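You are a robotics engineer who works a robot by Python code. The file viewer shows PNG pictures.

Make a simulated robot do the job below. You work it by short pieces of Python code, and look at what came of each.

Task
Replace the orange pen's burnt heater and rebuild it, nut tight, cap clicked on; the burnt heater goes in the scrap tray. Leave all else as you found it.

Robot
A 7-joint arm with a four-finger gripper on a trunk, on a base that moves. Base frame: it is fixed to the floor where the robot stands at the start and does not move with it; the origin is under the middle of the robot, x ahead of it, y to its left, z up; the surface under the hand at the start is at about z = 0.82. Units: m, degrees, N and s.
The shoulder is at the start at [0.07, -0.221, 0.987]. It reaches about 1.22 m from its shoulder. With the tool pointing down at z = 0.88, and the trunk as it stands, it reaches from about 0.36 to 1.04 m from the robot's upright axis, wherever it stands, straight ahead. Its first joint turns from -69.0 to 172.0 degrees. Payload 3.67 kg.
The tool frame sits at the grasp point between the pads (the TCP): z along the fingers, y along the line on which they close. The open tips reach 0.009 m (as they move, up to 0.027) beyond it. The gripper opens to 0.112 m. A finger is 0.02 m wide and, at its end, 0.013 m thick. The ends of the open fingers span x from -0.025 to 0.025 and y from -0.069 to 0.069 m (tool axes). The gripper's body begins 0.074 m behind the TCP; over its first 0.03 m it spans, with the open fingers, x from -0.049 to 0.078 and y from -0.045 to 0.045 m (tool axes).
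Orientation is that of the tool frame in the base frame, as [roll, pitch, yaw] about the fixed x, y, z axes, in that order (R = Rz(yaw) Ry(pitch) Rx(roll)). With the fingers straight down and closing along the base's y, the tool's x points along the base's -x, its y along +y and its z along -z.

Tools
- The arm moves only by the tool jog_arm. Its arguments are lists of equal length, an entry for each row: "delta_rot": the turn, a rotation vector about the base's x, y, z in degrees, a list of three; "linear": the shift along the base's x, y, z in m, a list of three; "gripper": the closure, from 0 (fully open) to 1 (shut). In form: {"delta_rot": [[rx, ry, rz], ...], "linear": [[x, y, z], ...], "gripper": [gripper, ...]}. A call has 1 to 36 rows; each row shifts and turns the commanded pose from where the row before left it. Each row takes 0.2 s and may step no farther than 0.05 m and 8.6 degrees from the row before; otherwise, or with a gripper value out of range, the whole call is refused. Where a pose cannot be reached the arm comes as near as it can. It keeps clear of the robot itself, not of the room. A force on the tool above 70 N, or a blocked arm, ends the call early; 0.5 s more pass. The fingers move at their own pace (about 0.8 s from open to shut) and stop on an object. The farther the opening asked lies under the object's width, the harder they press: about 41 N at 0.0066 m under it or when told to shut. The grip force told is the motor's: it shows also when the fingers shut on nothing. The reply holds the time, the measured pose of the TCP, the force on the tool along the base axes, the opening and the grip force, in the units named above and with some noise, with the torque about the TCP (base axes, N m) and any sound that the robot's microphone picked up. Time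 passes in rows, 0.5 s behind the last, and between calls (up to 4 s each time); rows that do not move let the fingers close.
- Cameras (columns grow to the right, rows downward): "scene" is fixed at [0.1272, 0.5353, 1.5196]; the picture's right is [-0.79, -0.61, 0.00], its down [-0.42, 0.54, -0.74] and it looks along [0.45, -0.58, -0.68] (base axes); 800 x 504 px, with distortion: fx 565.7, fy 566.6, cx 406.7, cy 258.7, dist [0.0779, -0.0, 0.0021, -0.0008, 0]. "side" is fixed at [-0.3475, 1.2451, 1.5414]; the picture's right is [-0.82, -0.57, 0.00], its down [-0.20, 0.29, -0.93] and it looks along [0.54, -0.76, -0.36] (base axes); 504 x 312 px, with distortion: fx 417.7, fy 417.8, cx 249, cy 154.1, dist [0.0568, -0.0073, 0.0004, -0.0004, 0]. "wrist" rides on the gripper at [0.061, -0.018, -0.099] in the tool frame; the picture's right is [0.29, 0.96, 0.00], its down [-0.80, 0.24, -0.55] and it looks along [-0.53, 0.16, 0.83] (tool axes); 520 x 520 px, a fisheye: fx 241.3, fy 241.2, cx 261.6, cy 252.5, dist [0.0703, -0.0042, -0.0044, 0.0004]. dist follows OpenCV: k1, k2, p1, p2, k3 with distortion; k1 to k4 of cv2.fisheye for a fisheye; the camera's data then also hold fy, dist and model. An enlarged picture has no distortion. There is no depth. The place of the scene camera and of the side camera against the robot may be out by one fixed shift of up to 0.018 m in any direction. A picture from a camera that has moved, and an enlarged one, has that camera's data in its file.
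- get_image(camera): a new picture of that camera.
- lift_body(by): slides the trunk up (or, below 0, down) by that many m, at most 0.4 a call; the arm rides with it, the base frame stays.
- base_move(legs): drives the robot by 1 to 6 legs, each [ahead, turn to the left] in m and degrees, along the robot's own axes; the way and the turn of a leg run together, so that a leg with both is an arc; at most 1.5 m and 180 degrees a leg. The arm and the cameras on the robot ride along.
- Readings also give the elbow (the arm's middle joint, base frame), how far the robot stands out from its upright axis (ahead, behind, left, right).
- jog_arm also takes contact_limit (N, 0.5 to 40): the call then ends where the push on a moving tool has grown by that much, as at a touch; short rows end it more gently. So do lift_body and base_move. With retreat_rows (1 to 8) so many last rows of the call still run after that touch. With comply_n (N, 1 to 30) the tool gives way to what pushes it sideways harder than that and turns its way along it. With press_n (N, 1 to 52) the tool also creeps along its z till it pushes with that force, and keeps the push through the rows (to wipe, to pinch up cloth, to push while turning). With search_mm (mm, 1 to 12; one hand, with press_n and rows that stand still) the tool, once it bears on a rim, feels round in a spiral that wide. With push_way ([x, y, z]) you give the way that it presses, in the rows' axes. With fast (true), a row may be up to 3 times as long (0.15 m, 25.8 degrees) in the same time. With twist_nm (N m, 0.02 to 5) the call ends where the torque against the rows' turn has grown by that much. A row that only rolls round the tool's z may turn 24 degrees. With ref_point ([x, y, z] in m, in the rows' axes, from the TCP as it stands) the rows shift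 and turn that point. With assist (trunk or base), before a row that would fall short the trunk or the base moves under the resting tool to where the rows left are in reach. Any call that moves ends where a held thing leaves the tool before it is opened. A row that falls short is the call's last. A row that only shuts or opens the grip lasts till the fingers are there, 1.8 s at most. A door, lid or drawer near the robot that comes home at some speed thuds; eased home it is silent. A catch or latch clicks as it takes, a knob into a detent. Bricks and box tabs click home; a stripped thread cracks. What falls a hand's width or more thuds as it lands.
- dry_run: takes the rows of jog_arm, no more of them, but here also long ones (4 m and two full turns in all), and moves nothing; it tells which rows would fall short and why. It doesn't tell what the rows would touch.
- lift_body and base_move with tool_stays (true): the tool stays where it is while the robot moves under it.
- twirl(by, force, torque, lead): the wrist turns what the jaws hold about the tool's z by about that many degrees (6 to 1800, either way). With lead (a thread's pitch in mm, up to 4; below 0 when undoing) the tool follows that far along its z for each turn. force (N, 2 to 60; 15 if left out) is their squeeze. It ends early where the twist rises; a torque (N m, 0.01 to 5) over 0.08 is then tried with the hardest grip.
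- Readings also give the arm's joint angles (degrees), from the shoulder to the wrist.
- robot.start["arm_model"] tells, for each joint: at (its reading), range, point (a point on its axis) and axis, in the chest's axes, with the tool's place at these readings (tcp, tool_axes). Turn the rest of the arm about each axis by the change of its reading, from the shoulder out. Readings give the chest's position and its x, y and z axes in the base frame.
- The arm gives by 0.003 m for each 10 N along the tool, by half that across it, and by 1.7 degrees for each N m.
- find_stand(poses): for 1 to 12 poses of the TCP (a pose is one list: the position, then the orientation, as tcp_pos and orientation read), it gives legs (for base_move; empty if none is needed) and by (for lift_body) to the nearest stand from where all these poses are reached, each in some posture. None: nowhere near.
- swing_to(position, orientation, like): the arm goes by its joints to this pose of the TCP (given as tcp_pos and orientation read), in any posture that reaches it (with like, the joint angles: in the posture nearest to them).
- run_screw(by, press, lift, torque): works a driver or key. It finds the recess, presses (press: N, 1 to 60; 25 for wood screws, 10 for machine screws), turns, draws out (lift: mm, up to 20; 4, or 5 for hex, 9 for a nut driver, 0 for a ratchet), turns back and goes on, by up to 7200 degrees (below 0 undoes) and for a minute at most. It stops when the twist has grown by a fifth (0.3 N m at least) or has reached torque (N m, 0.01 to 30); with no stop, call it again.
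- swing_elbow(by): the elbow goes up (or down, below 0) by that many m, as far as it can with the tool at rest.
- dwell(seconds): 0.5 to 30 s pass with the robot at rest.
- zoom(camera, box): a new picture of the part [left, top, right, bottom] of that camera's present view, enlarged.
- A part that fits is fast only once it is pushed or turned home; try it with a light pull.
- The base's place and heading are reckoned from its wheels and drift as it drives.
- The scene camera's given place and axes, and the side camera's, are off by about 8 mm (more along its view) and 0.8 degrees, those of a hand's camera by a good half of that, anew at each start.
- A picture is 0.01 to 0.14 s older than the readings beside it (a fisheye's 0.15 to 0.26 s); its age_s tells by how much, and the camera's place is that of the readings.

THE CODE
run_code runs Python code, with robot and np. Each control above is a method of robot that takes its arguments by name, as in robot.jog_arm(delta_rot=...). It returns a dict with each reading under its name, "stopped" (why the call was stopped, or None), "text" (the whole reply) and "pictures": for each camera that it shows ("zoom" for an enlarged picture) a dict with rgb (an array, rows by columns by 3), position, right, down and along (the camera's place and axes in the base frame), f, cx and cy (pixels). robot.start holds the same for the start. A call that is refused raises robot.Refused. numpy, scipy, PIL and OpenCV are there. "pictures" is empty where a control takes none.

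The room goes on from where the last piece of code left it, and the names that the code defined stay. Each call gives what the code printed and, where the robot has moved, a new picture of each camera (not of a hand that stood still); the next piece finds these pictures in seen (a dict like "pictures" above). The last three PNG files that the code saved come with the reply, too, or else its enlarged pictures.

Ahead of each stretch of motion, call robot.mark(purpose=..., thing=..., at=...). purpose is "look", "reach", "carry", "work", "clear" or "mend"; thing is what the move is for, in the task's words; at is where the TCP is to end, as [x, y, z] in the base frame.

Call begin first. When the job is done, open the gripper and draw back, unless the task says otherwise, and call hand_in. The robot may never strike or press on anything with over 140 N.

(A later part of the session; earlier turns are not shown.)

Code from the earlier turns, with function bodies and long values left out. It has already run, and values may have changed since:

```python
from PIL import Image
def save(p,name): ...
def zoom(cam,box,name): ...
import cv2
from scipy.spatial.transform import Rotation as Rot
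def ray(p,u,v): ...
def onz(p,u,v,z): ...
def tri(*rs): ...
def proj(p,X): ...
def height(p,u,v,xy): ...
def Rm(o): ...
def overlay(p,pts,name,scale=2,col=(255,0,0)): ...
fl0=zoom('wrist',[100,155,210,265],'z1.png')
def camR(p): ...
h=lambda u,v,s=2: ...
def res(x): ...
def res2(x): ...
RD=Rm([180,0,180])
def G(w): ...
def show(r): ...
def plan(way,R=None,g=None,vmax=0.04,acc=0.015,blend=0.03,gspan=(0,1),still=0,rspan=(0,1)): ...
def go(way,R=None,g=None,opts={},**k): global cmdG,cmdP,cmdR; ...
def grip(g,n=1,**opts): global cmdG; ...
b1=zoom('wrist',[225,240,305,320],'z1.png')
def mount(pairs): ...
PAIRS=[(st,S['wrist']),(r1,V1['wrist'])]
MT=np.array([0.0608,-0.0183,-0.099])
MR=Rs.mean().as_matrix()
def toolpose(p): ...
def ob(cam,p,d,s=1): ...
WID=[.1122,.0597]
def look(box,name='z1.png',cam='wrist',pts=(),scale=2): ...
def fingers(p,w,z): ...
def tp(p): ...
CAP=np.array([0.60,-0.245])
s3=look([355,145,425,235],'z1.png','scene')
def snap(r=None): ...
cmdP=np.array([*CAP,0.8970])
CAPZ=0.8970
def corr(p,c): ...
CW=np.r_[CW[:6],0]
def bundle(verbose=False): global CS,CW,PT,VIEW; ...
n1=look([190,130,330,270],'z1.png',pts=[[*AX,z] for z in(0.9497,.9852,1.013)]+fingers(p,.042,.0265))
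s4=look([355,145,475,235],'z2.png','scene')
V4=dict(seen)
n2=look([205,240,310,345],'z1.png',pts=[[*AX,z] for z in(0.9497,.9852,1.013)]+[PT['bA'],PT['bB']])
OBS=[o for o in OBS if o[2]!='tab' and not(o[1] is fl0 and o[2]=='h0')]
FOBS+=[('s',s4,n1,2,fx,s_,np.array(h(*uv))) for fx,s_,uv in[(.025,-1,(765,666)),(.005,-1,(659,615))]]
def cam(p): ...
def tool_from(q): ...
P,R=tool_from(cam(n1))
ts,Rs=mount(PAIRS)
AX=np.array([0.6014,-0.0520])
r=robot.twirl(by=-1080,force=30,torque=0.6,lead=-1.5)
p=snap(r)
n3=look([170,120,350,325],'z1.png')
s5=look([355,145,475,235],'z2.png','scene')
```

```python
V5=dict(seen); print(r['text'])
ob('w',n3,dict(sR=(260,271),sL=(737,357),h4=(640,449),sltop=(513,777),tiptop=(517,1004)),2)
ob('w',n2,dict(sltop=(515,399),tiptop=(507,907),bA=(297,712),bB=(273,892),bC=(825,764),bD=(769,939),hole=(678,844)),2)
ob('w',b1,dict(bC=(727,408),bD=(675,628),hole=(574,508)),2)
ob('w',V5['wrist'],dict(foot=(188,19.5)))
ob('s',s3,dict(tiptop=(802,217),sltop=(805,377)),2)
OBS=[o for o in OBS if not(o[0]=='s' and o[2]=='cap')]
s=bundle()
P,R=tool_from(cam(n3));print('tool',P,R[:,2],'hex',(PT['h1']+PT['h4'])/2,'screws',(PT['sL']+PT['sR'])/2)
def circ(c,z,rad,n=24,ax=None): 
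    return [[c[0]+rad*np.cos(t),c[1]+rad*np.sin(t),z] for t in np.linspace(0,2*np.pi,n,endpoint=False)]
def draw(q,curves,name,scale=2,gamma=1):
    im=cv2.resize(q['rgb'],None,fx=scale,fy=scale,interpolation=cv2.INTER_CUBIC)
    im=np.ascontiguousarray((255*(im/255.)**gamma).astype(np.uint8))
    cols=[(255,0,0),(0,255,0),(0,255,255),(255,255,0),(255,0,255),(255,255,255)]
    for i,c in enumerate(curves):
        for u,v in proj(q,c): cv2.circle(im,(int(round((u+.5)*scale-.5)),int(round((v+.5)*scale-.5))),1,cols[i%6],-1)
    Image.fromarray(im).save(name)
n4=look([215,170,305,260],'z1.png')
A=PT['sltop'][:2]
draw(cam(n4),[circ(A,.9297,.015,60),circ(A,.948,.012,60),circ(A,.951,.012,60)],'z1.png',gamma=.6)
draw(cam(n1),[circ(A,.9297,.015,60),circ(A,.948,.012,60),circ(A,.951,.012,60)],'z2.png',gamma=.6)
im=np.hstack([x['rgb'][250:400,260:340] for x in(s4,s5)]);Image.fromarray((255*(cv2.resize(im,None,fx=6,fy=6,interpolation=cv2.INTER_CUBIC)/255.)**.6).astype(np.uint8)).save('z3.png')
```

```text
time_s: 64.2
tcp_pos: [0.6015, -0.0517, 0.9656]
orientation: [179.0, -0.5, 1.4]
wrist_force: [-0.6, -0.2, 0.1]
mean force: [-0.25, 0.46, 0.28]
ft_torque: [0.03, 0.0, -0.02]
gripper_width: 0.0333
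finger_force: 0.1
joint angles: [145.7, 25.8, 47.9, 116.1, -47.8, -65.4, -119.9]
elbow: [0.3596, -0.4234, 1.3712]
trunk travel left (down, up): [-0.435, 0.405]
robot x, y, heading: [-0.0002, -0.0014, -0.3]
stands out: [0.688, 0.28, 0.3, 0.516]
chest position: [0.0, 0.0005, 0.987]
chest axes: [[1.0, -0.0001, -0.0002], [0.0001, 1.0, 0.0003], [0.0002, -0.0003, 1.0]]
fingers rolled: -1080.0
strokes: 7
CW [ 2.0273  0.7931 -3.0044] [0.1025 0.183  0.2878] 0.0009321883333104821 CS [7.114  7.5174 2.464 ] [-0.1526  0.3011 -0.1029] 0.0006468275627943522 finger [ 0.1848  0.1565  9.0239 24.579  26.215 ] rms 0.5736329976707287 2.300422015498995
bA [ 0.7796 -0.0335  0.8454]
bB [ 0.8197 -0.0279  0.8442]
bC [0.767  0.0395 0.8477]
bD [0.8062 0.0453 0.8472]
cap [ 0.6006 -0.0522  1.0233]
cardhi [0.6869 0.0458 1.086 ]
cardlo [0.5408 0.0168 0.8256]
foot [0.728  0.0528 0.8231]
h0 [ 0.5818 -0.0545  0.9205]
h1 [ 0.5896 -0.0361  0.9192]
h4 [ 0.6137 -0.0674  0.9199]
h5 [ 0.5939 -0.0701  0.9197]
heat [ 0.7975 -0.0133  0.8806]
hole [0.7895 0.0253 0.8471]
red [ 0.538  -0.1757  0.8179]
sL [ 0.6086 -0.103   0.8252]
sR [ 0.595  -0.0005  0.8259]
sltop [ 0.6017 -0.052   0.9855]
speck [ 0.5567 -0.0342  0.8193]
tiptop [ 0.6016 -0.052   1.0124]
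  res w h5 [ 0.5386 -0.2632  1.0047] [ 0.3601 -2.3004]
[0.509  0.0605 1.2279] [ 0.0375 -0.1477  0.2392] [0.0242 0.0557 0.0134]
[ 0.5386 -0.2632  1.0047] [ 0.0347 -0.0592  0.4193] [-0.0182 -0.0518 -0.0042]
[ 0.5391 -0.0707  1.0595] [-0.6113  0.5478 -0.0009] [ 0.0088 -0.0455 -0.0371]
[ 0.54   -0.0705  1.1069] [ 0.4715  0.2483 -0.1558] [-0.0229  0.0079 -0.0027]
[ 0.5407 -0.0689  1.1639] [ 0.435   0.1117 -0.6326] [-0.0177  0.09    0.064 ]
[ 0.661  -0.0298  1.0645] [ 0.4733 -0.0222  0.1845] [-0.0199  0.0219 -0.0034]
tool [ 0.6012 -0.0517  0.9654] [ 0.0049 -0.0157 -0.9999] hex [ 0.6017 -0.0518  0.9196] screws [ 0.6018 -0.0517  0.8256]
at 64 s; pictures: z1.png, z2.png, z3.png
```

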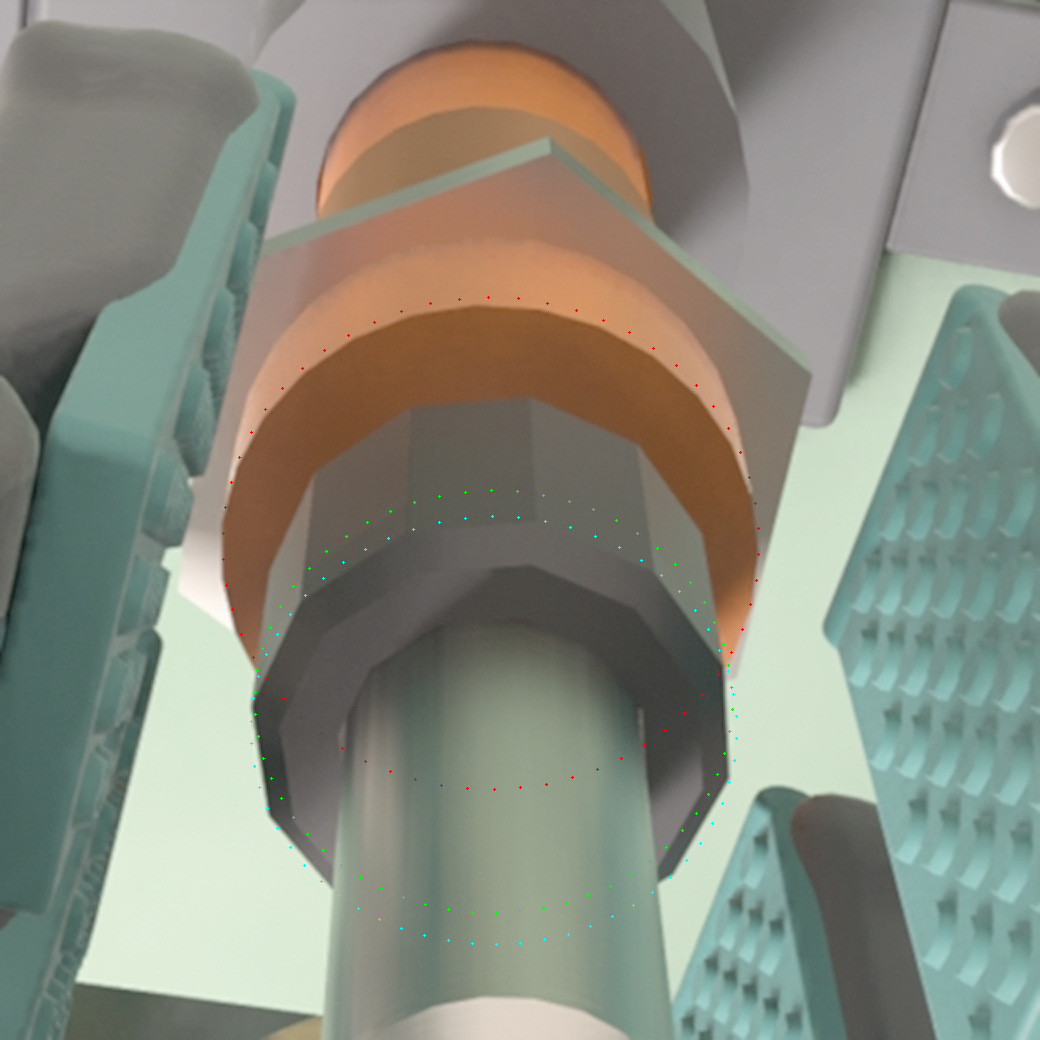

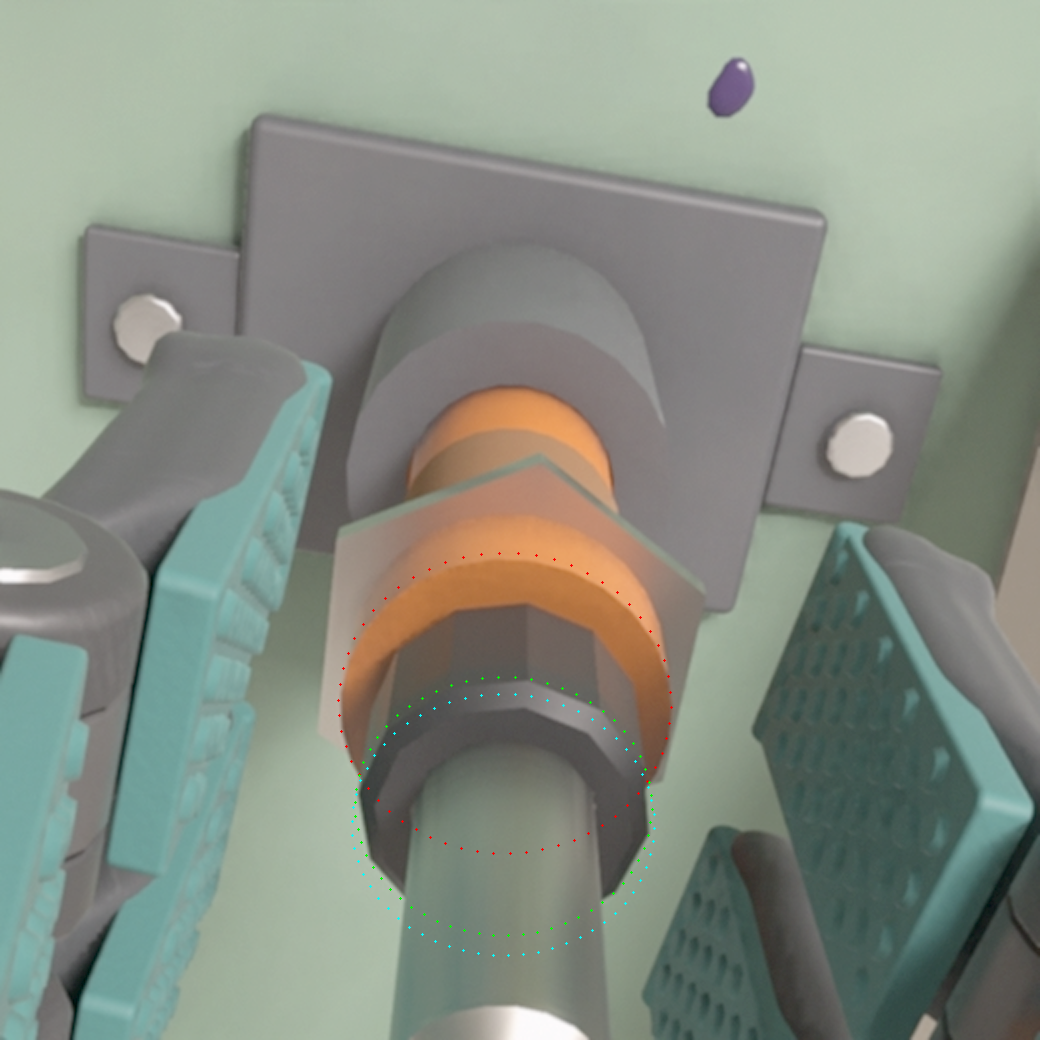

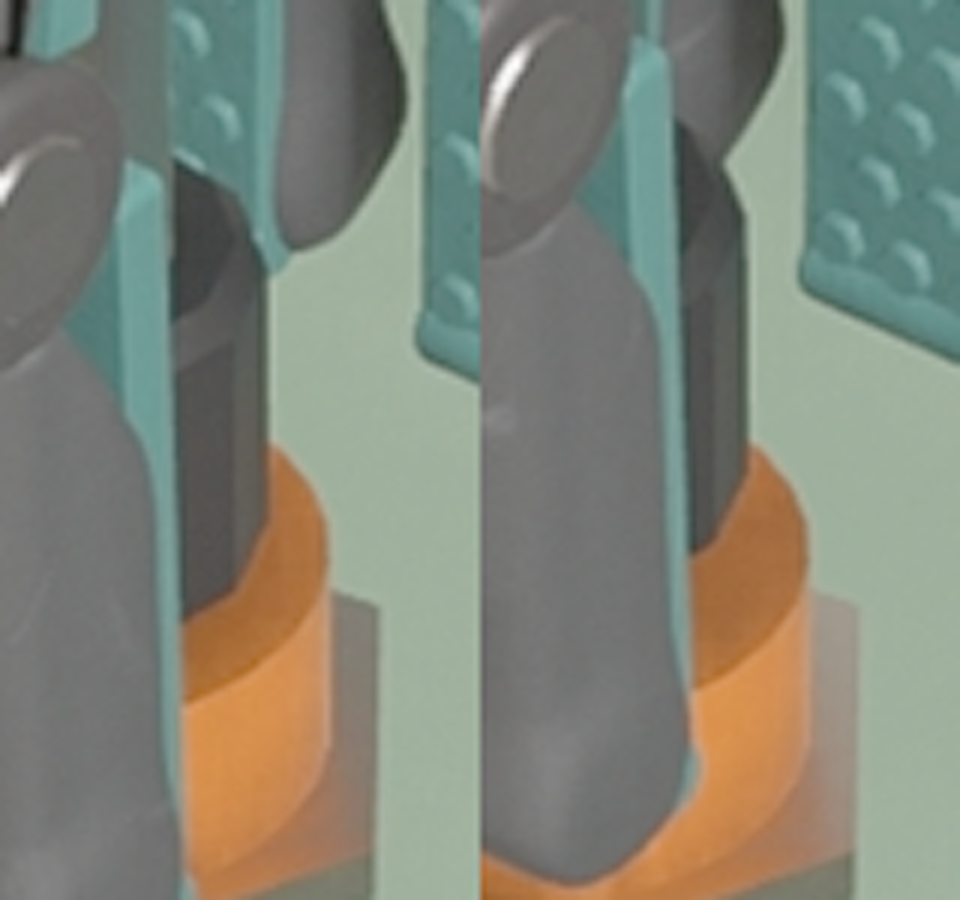

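```python
AX=np.array([0.6016,-0.0519])
def Ry(deg): return Rot.from_euler('z',deg,degrees=True).as_matrix()@RD
cmdP,cmdR=tool_from(cam(n3)); cmdG=G(0.0333)
def go(way,R=None,g=None,opts={},**k):
    global cmdP,cmdR,cmdG
    rows=plan(way,R,g,**k); a=cmdP.copy() if len(way)==1 else np.array(way[-2],float); r=robot.jog_arm(**rows,**opts)
    cmdP=np.array(way[-1],float); cmdG=rows['gripper'][-1]
    if R is not None: cmdR=R.copy()
    if r['stopped']:
        d=cmdP-a; d/=np.linalg.norm(d); P=toolpose(robot.get_image(camera='wrist')['pictures']['wrist'])[0]
        cmdP=a+d*np.dot((np.array(r['tcp_pos'])+2*P)/3-a,d)
    show(r); return r
robot.mark(purpose='work',thing='nut',at=[*AX,0.972])
r=go([[*AX,0.965]],R=Ry(181.4),g=G(0.026))
r=grip(G(0.017))
p=snap(r)
r=go([[*AX,0.973]],vmax=0.002,acc=0.002,opts=dict(contact_limit=4))
p=snap(r)
n4=look([215,170,305,260],'z1.png')
```

```text
stopped: None | tcp [0.6015, -0.0519, 0.9654] ori [-179.8, -0.4, 1.3] F [-0.5, 1.6, 0.2] T [0.03, -0.03, 0.01] w 0.0255 ff 0.2 q [145.4, 26.5, 48.1, 116.1, -47.5, -64.9, -120.3]
   > joints allow a turn about the tool's z of: [200.0, -60.0]
stopped: None | tcp [0.6029, -0.0516, 0.9664] ori [-179.8, -0.3, 1.4] F [-2.1, 1.6, 0.9] T [-0.05, 0.02, 0.02] w 0.0215 ff 24.1 q [145.4, 26.6, 48.1, 116.1, -47.5, -64.9, -120.4]
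   > mean force: [0.0, 0.36, 0.27]
   > joints allow a turn about the tool's z of: [200.0, -60.0]
tool [ 0.6026 -0.0514  0.9669] [   0.2622    0.3003 -178.468 ]
stopped: stopped in row 3: the force on the tool changed by as much as was asked; the commanded pose now lies on the row's line, as far along as the tool got | tcp [0.6028, -0.0516, 0.9664] ori [-179.7, -0.3, 1.4] F [1.4, -0.9, 0.3] T [0.05, -0.09, 0.02] w 0.0215 ff 22.8 q [145.4, 26.6, 48.1, 116.2, -47.6, -64.7, -120.3]
   > joints allow a turn about the tool's z of: [200.0, -60.0]
   > stopped in row 3: the force on the tool changed by as much as was asked; the commanded pose now lies on the row's line, as far along as the tool got
tool [ 0.6017 -0.0535  0.966 ] [   0.4092    0.4473 -178.5584]
at 67 s; pictures: scene, wrist, side, z1.png
```

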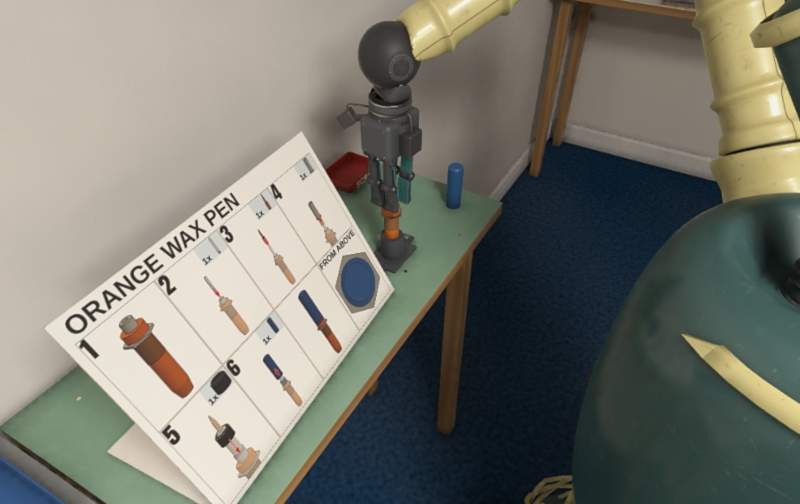

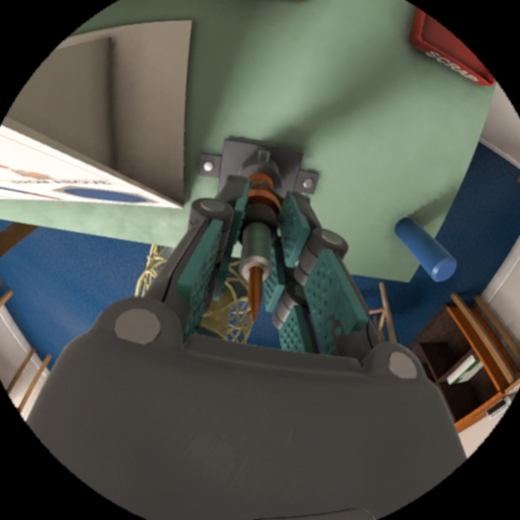

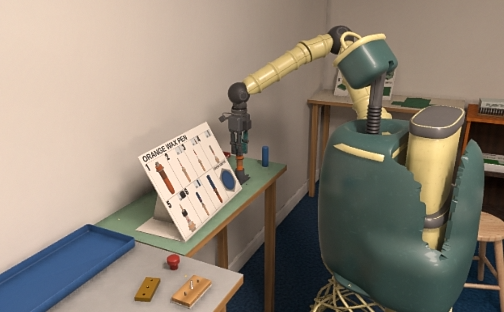

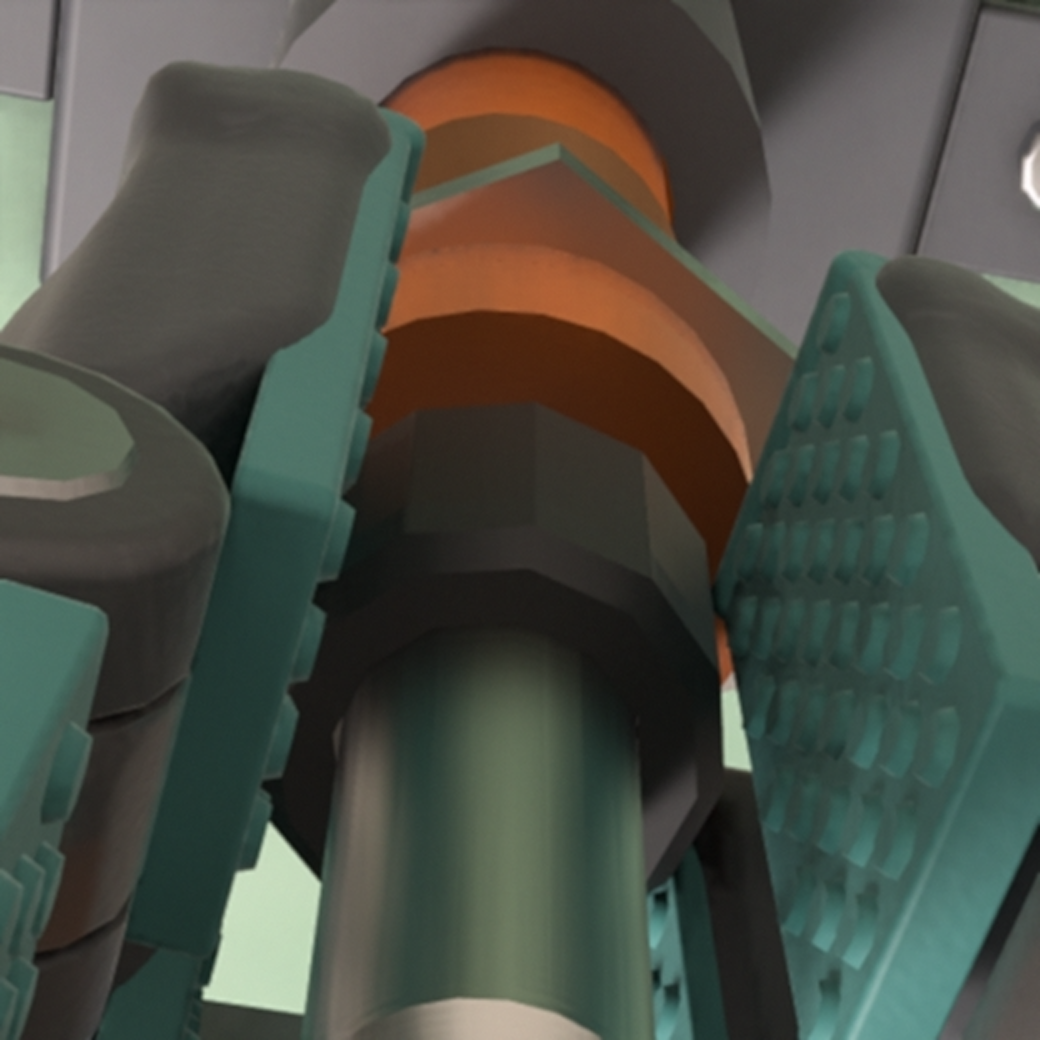

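```python
robot.mark(purpose='work',thing='nut',at=[*AX,0.970])
r=robot.twirl(by=-1080,force=25,torque=0.6,lead=-1.0); show(r)
p=snap(r)
n5=look([170,120,350,325],'z1.png')
s6=look([355,145,475,235],'z2.png','scene')
```

```text
stopped: it has come off its thread and is still held | tcp [0.6014, -0.0527, 0.9721] ori [-179.8, -0.8, 42.0] F [0.4, -1.1, 0.2] T [0.0, -0.01, -0.02] w 0.0215 ff 41.1 q [141.0, 30.3, 54.3, 116.0, -51.9, -69.5, -157.2]
   > fingers rolled: -400.0
   > strokes: 3
   > stopped: it has come off its thread and is still held
tool [ 0.6016 -0.0525  0.9728] [   0.5865    0.4988 -137.9923]
at 85 s; pictures: scene, wrist, side, z1.png, z2.png
```

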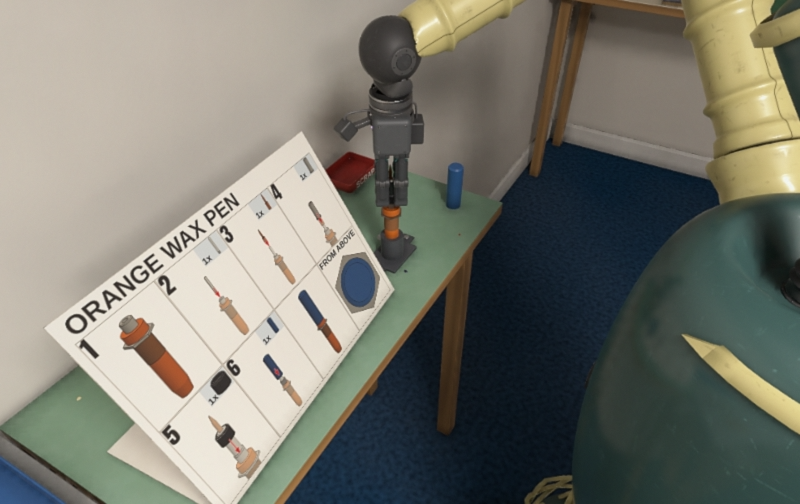

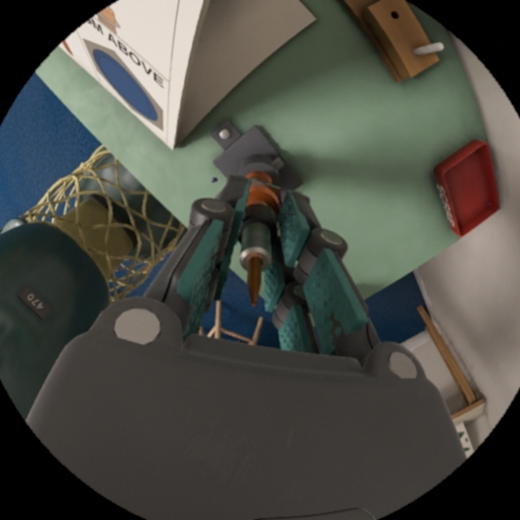

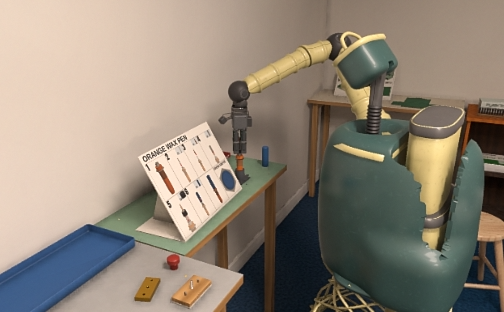

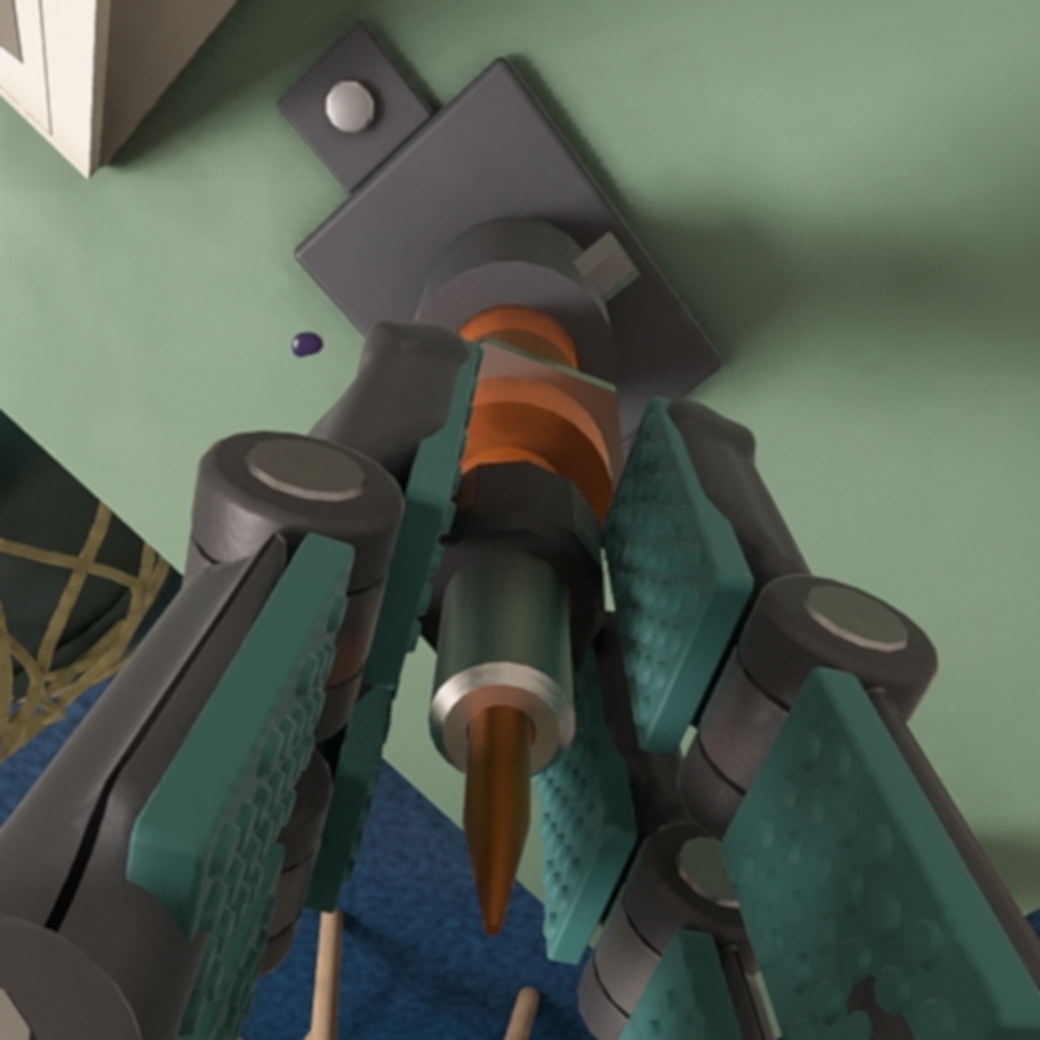

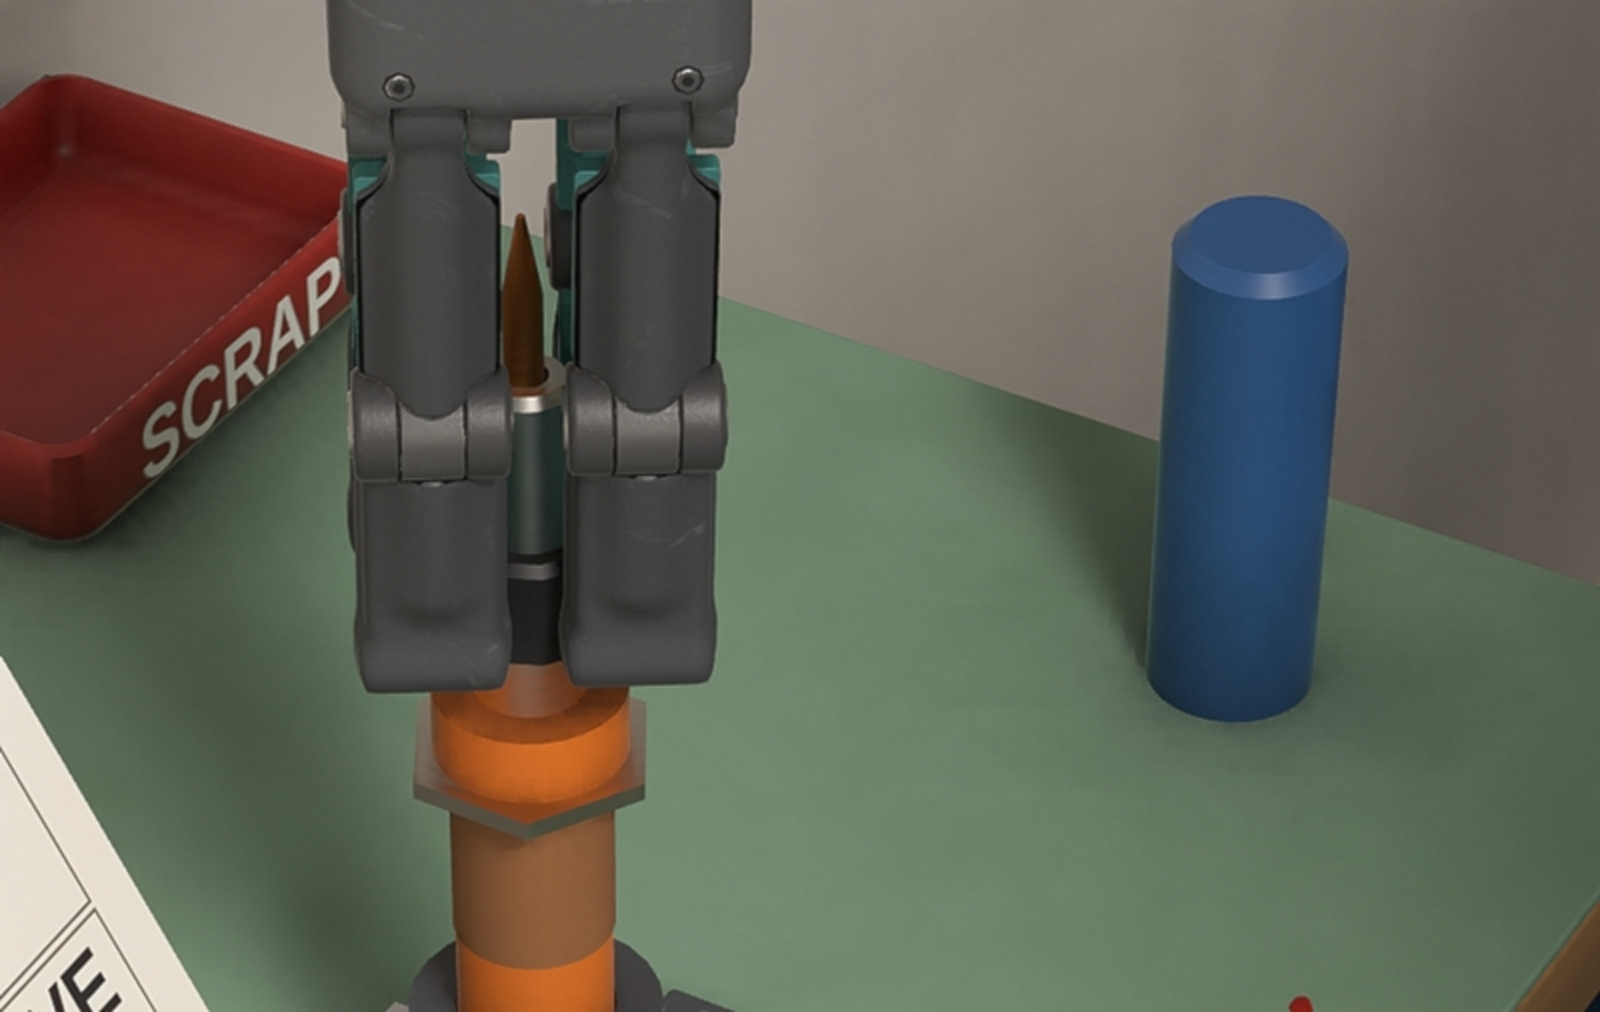

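```python
V6=dict(seen); r6=r
b6=look([350,0,460,105],'z1.png',pts=list(PT.values()))
t6=look([405,130,515,240],'z2.png')
```

```text
at 85 s; pictures: z1.png, z2.png
```

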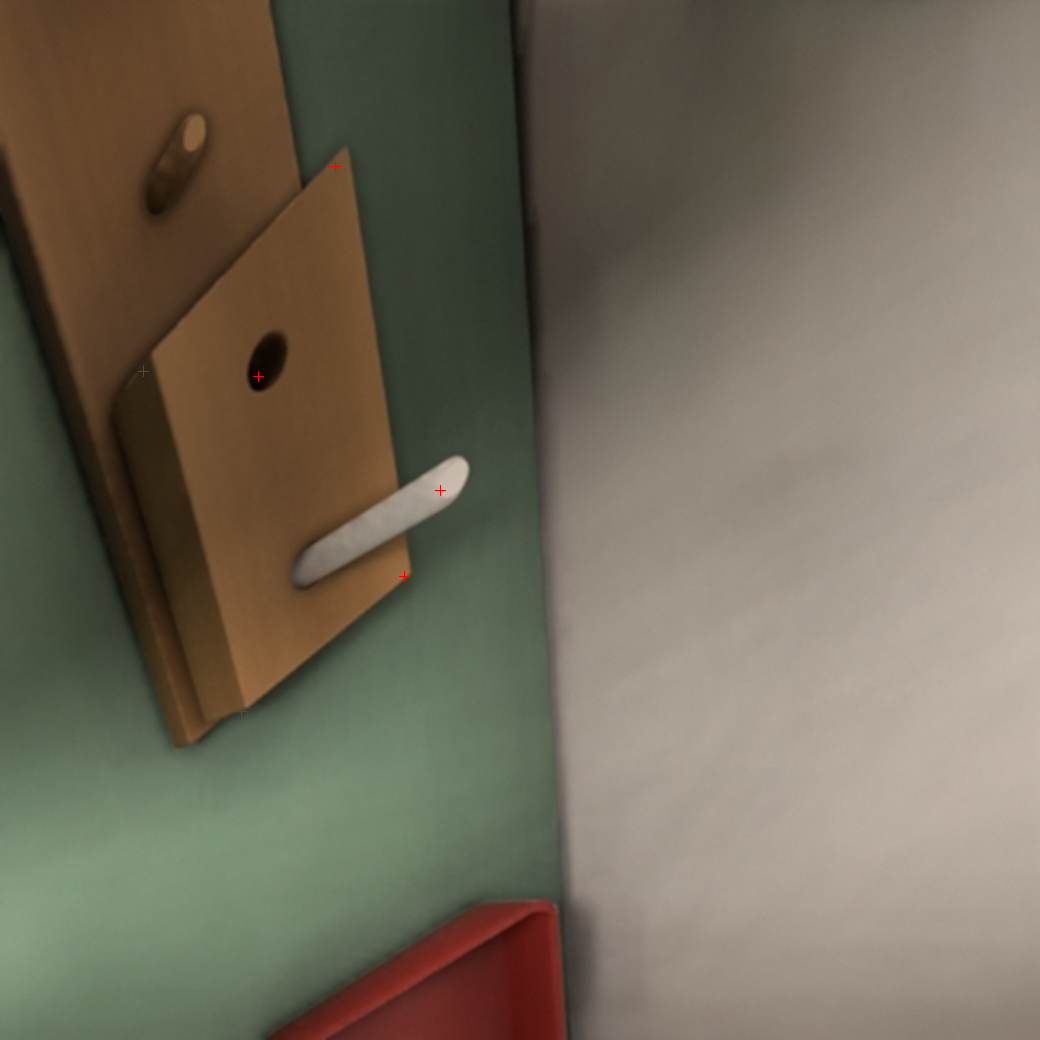

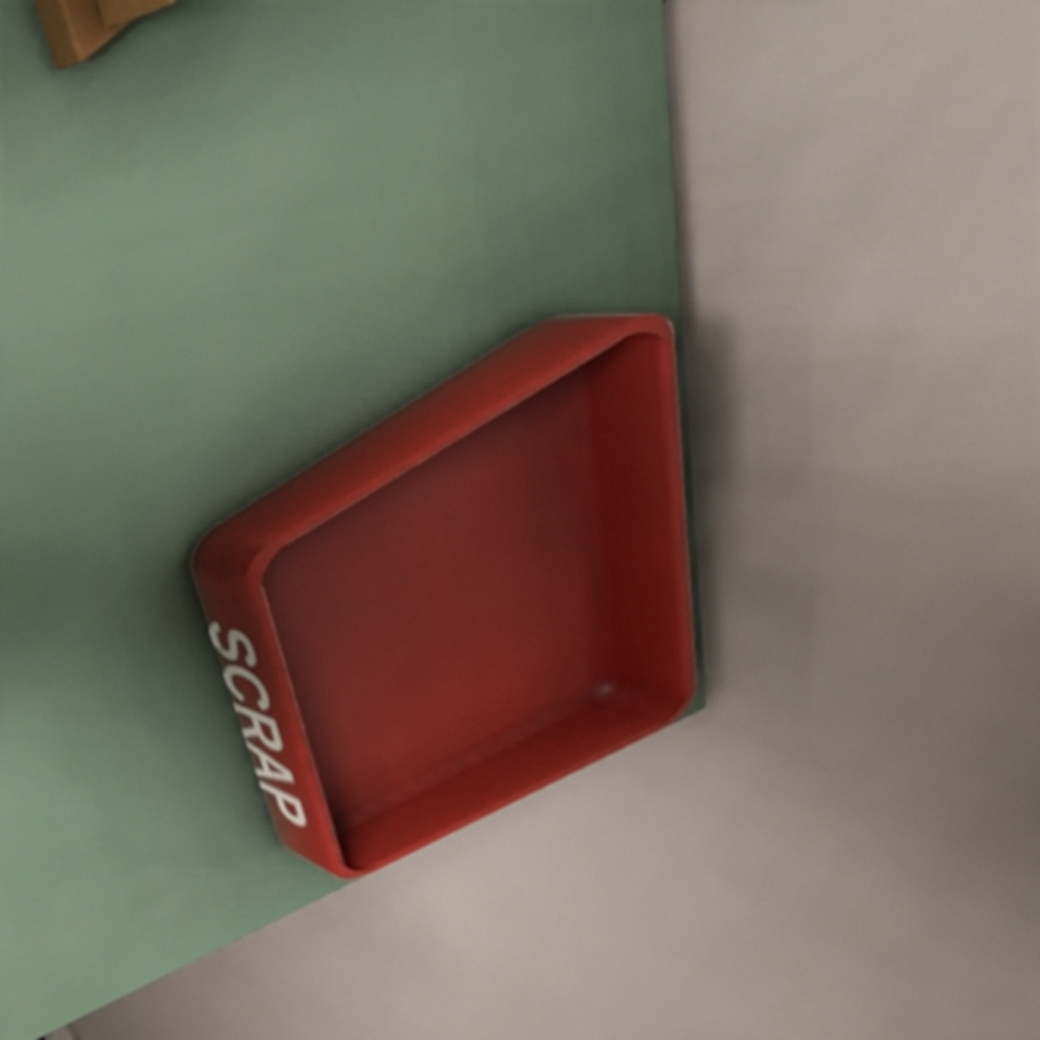

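```python
ob('w',n5,dict(sR=(350,106),speck=(307,344),cardlo=(89,178)),2)
ob('w',b6,dict(bA=(246,708),bB=(411,572),bC=(152,353),bD=(347,146),hole=(267,361),heat=(457,476),peg1=(194,132)),2)
ob('w',b1,dict(peg1=(853,513)),2)
ob('w',t6,dict(t1=(256,562),t2=(664,322),t3=(690,700),t4=(348,874)),2)
ob('s',s3,dict(t1=(342,451),t3=(342,78),t4=(656,181)),2)
s=bundle()
P,R=tool_from(cam(n5));print('tool',P,R[:,2])
print('table back edge',[onz(cam(t6),*h(*uv),.8187) for uv in[(665,0),(706,705)]],onz(cam(b6),*h(512,0),.8187))
print('sleeve top now',onz(cam(n5),*h(501,730),.9855),'tip',onz(cam(n5),*h(493,930),1.0124))
cmdP,cmdR=P.copy(),R.copy(); cmdG=1.0
robot.mark(purpose='carry',thing='nut',at=[*AX,1.025])
r=go([[P[0],P[1],1.025]],vmax=0.008,acc=0.003)
p=snap(r)
s7=look([355,125,475,215],'z2.png','scene')
```

```text
CW [ 2.0661  1.0094 -2.8734] [0.1029 0.1679 0.2938] 0.0009606326127180328 CS [7.077  7.3848 2.4582] [-0.1428  0.3003 -0.1049] 0.000628604046640819 finger [ 0.148  -0.0035  8.6658 24.0218 25.4743] rms 0.8771651663570509 4.350911402520481
bA [ 0.7811 -0.0337  0.8439]
bB [ 0.8214 -0.028   0.8427]
bC [0.7718 0.0415 0.8425]
bD [0.8109 0.047  0.843 ]
cap [ 0.6012 -0.052   1.0225]
cardhi [0.687  0.0457 1.086 ]
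cardlo [0.5409 0.0169 0.8256]
foot [0.7278 0.0523 0.8237]
h0 [ 0.5818 -0.0546  0.9207]
h1 [ 0.5897 -0.0362  0.9192]
h4 [ 0.6137 -0.0675  0.9201]
h5 [ 0.5939 -0.0702  0.9199]
heat [ 0.8002 -0.013   0.8786]
hole [0.7939 0.0267 0.8427]
peg1 [0.7986 0.0712 0.821 ]
red [ 0.538  -0.1757  0.8183]
sL [ 0.6086 -0.103   0.8255]
sR [ 0.595  -0.0006  0.8259]
sltop [ 0.6016 -0.0521  0.9855]
speck [ 0.5568 -0.0343  0.8196]
t1 [ 0.7913 -0.1494  0.8348]
t2 [ 0.6657 -0.0177  1.0443]
t3 [ 0.9015 -0.2651  0.8144]
t4 [ 0.8097 -0.2603  0.8289]
tiptop [ 0.6015 -0.0522  1.0125]
  res w heat [0.509  0.0605 1.2279] [2.4376 1.4221]
  res w h5 [ 0.5386 -0.2632  1.0047] [ 0.5974 -2.3185]
  res w h4 [ 0.5386 -0.2632  1.0047] [ 0.6665 -1.5075]
  res w cardlo [ 0.5407 -0.0689  1.1639] [ 1.7103 -0.6152]
  res w h5 [ 0.5391 -0.0707  1.0595] [-0.7506  1.9319]
  res w tiptop [ 0.5391 -0.0707  1.0595] [0.1418 3.4516]
  res w bC [ 0.5407 -0.0689  1.1639] [0.7715 2.1857]
  res w bD [ 0.5407 -0.0689  1.1639] [-0.3747  2.1394]
  res w hole [ 0.5407 -0.0689  1.1639] [0.0983 1.6649]
  res w heat [0.634  0.0009 1.0725] [-4.3509  1.4445]
  res w peg1 [ 0.5407 -0.0689  1.1639] [-2.3578 -3.6188]
  res w t3 [0.634  0.0009 1.0725] [-3.1047  3.0946]
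  res s t3 [0.1272 0.5353 1.5196] [-3.171  -0.4863]
[0.509  0.0605 1.2279] [ 0.316 -0.226  0.067] [0.0089 0.0213 0.0013]
[ 0.5386 -0.2632  1.0047] [-0.0079 -0.1075  0.3114] [-0.0025 -0.0101 -0.0024]
[ 0.5391 -0.0707  1.0595] [-0.7913  0.276   0.2705] [ 0.0215 -0.0344 -0.0041]
[ 0.54   -0.0705  1.1069] [ 0.4041  0.1053 -0.1673] [-0.0054  0.0034  0.0044]
[ 0.5407 -0.0689  1.1639] [ 0.7215  0.1487 -1.0427] [-0.0129  0.0221  0.0179]
[0.634  0.0009 1.0725] [-0.0171 -0.1539  0.4212] [-0.0035 -0.0068 -0.0095]
[ 0.661  -0.0298  1.0645] [ 0.6185 -0.1073  0.1209] [-0.0005  0.0077  0.0011]
tool [ 0.6015 -0.0526  0.9724] [ 0.0048  0.0092 -0.9999]
table back edge [array([ 0.8785, -0.0868,  0.8187]), array([ 0.902 , -0.2637,  0.8187])] [0.8602 0.0523 0.8187]
sleeve top now [ 0.6012 -0.0521  0.9855] tip [ 0.6009 -0.0523  1.0124]
stopped: None | tcp [0.6012, -0.0519, 1.0263] ori [-179.7, -0.8, 42.0] F [-0.6, -0.3, -1.2] T [0.01, 0.0, -0.01] w 0.0215 ff 40.8 q [143.7, 30.5, 56.2, 113.0, -48.2, -74.1, -159.2]
   > joints allow a turn about the tool's z of: [360.0, -20.0]
tool [ 0.6027 -0.0524  1.0249] [   0.6283    0.6603 -137.9768]
at 87 s; pictures: scene, wrist, side, z2.png
```

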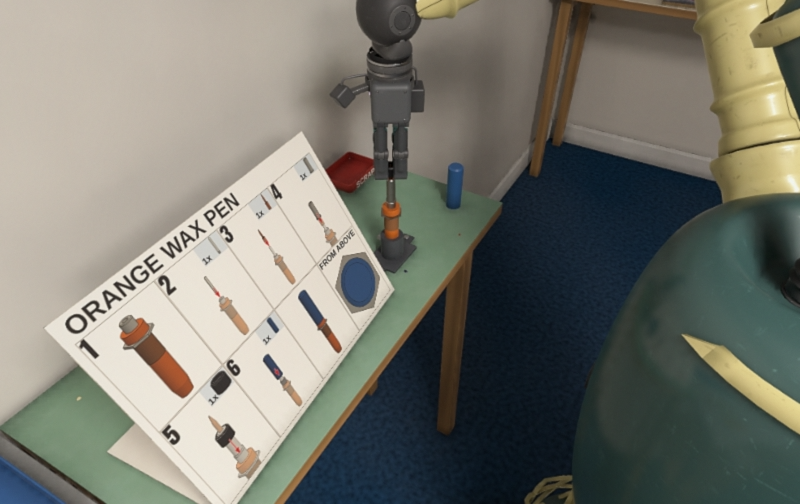

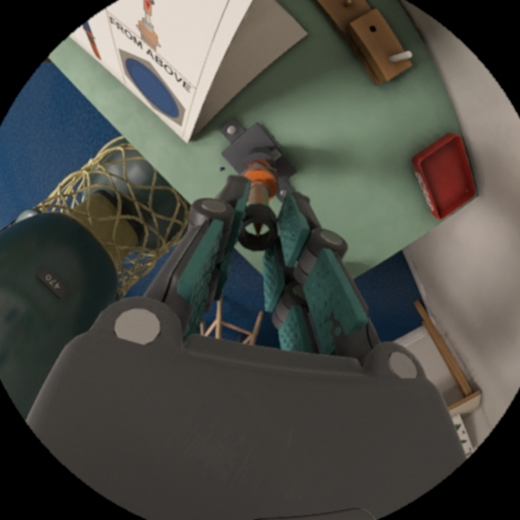

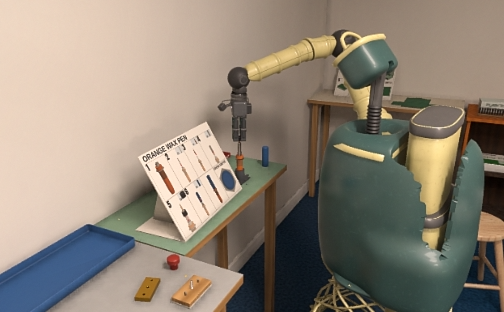

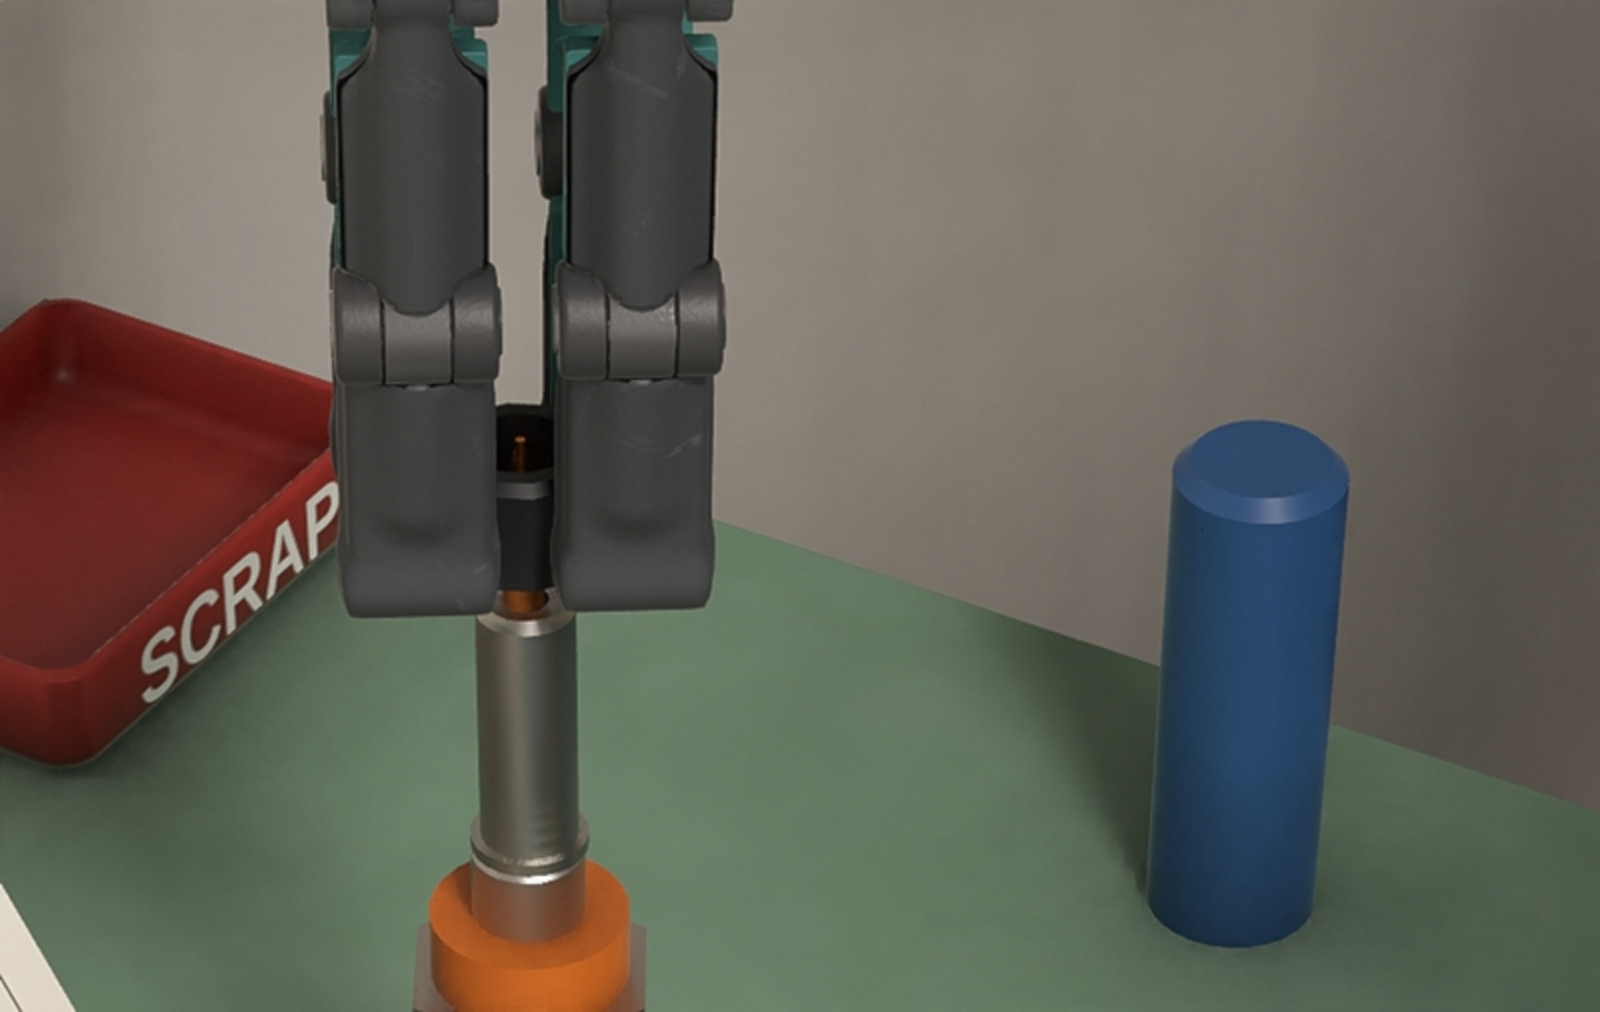

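```python
V7=dict(seen)
b7=look([320,0,430,105],'z1.png',pts=list(PT.values()))
n7=look([170,90,350,270],'z2.png')
NUT=np.array([0.69,-0.205])
robot.mark(purpose='carry',thing='nut',at=[*NUT,0.849])
way=[[cmdP[0],cmdP[1],1.075],[0.66,-0.15,1.05],[*NUT,0.95],[*NUT,0.856]]
rows=plan(way,R=Ry(90),blend=0.025,rspan=(0.06,0.97));print(len(rows['linear']),robot.dry_run(**rows)['text'])
r=go(way,R=Ry(90),blend=0.025,rspan=(0.06,0.97))
r=go([[*NUT,0.844]],vmax=0.0015,acc=0.003,opts=dict(contact_limit=2.5))
p=snap(r)
s8=look([380,140,470,215],'z3.png','scene')
```

```text
20 every row is in reach
stopped: None | tcp [0.69, -0.2043, 0.8542] ori [179.7, -0.1, -89.8] F [-1.0, -0.9, 0.3] T [0.03, 0.02, 0.04] w 0.0215 ff 40.6 q [147.1, 19.8, 18.3, 111.0, -37.1, -47.3, -57.3]
   > joints allow a turn about the tool's z of: [160.0, -140.0]
stopped: stopped in row 7: the force on the tool changed by as much as was asked; the commanded pose now lies on the row's line, as far along as the tool got | tcp [0.6911, -0.2049, 0.8489] ori [179.8, -0.1, -89.8] F [-1.0, -0.1, 1.2] T [0.01, 0.0, 0.0] w 0.0215 ff 40.5 q [146.6, 19.7, 18.1, 111.1, -37.3, -46.6, -57.2]
   > joints allow a turn about the tool's z of: [160.0, -140.0]
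   > stopped in row 7: the force on the tool changed by as much as was asked; the commanded pose now lies on the row's line, as far along as the tool got
tool [ 0.6897 -0.2053  0.8484] [ 0.0387  0.1881 90.2398]
at 94 s; pictures: scene, wrist, side, z1.png, z2.png, z3.png
```

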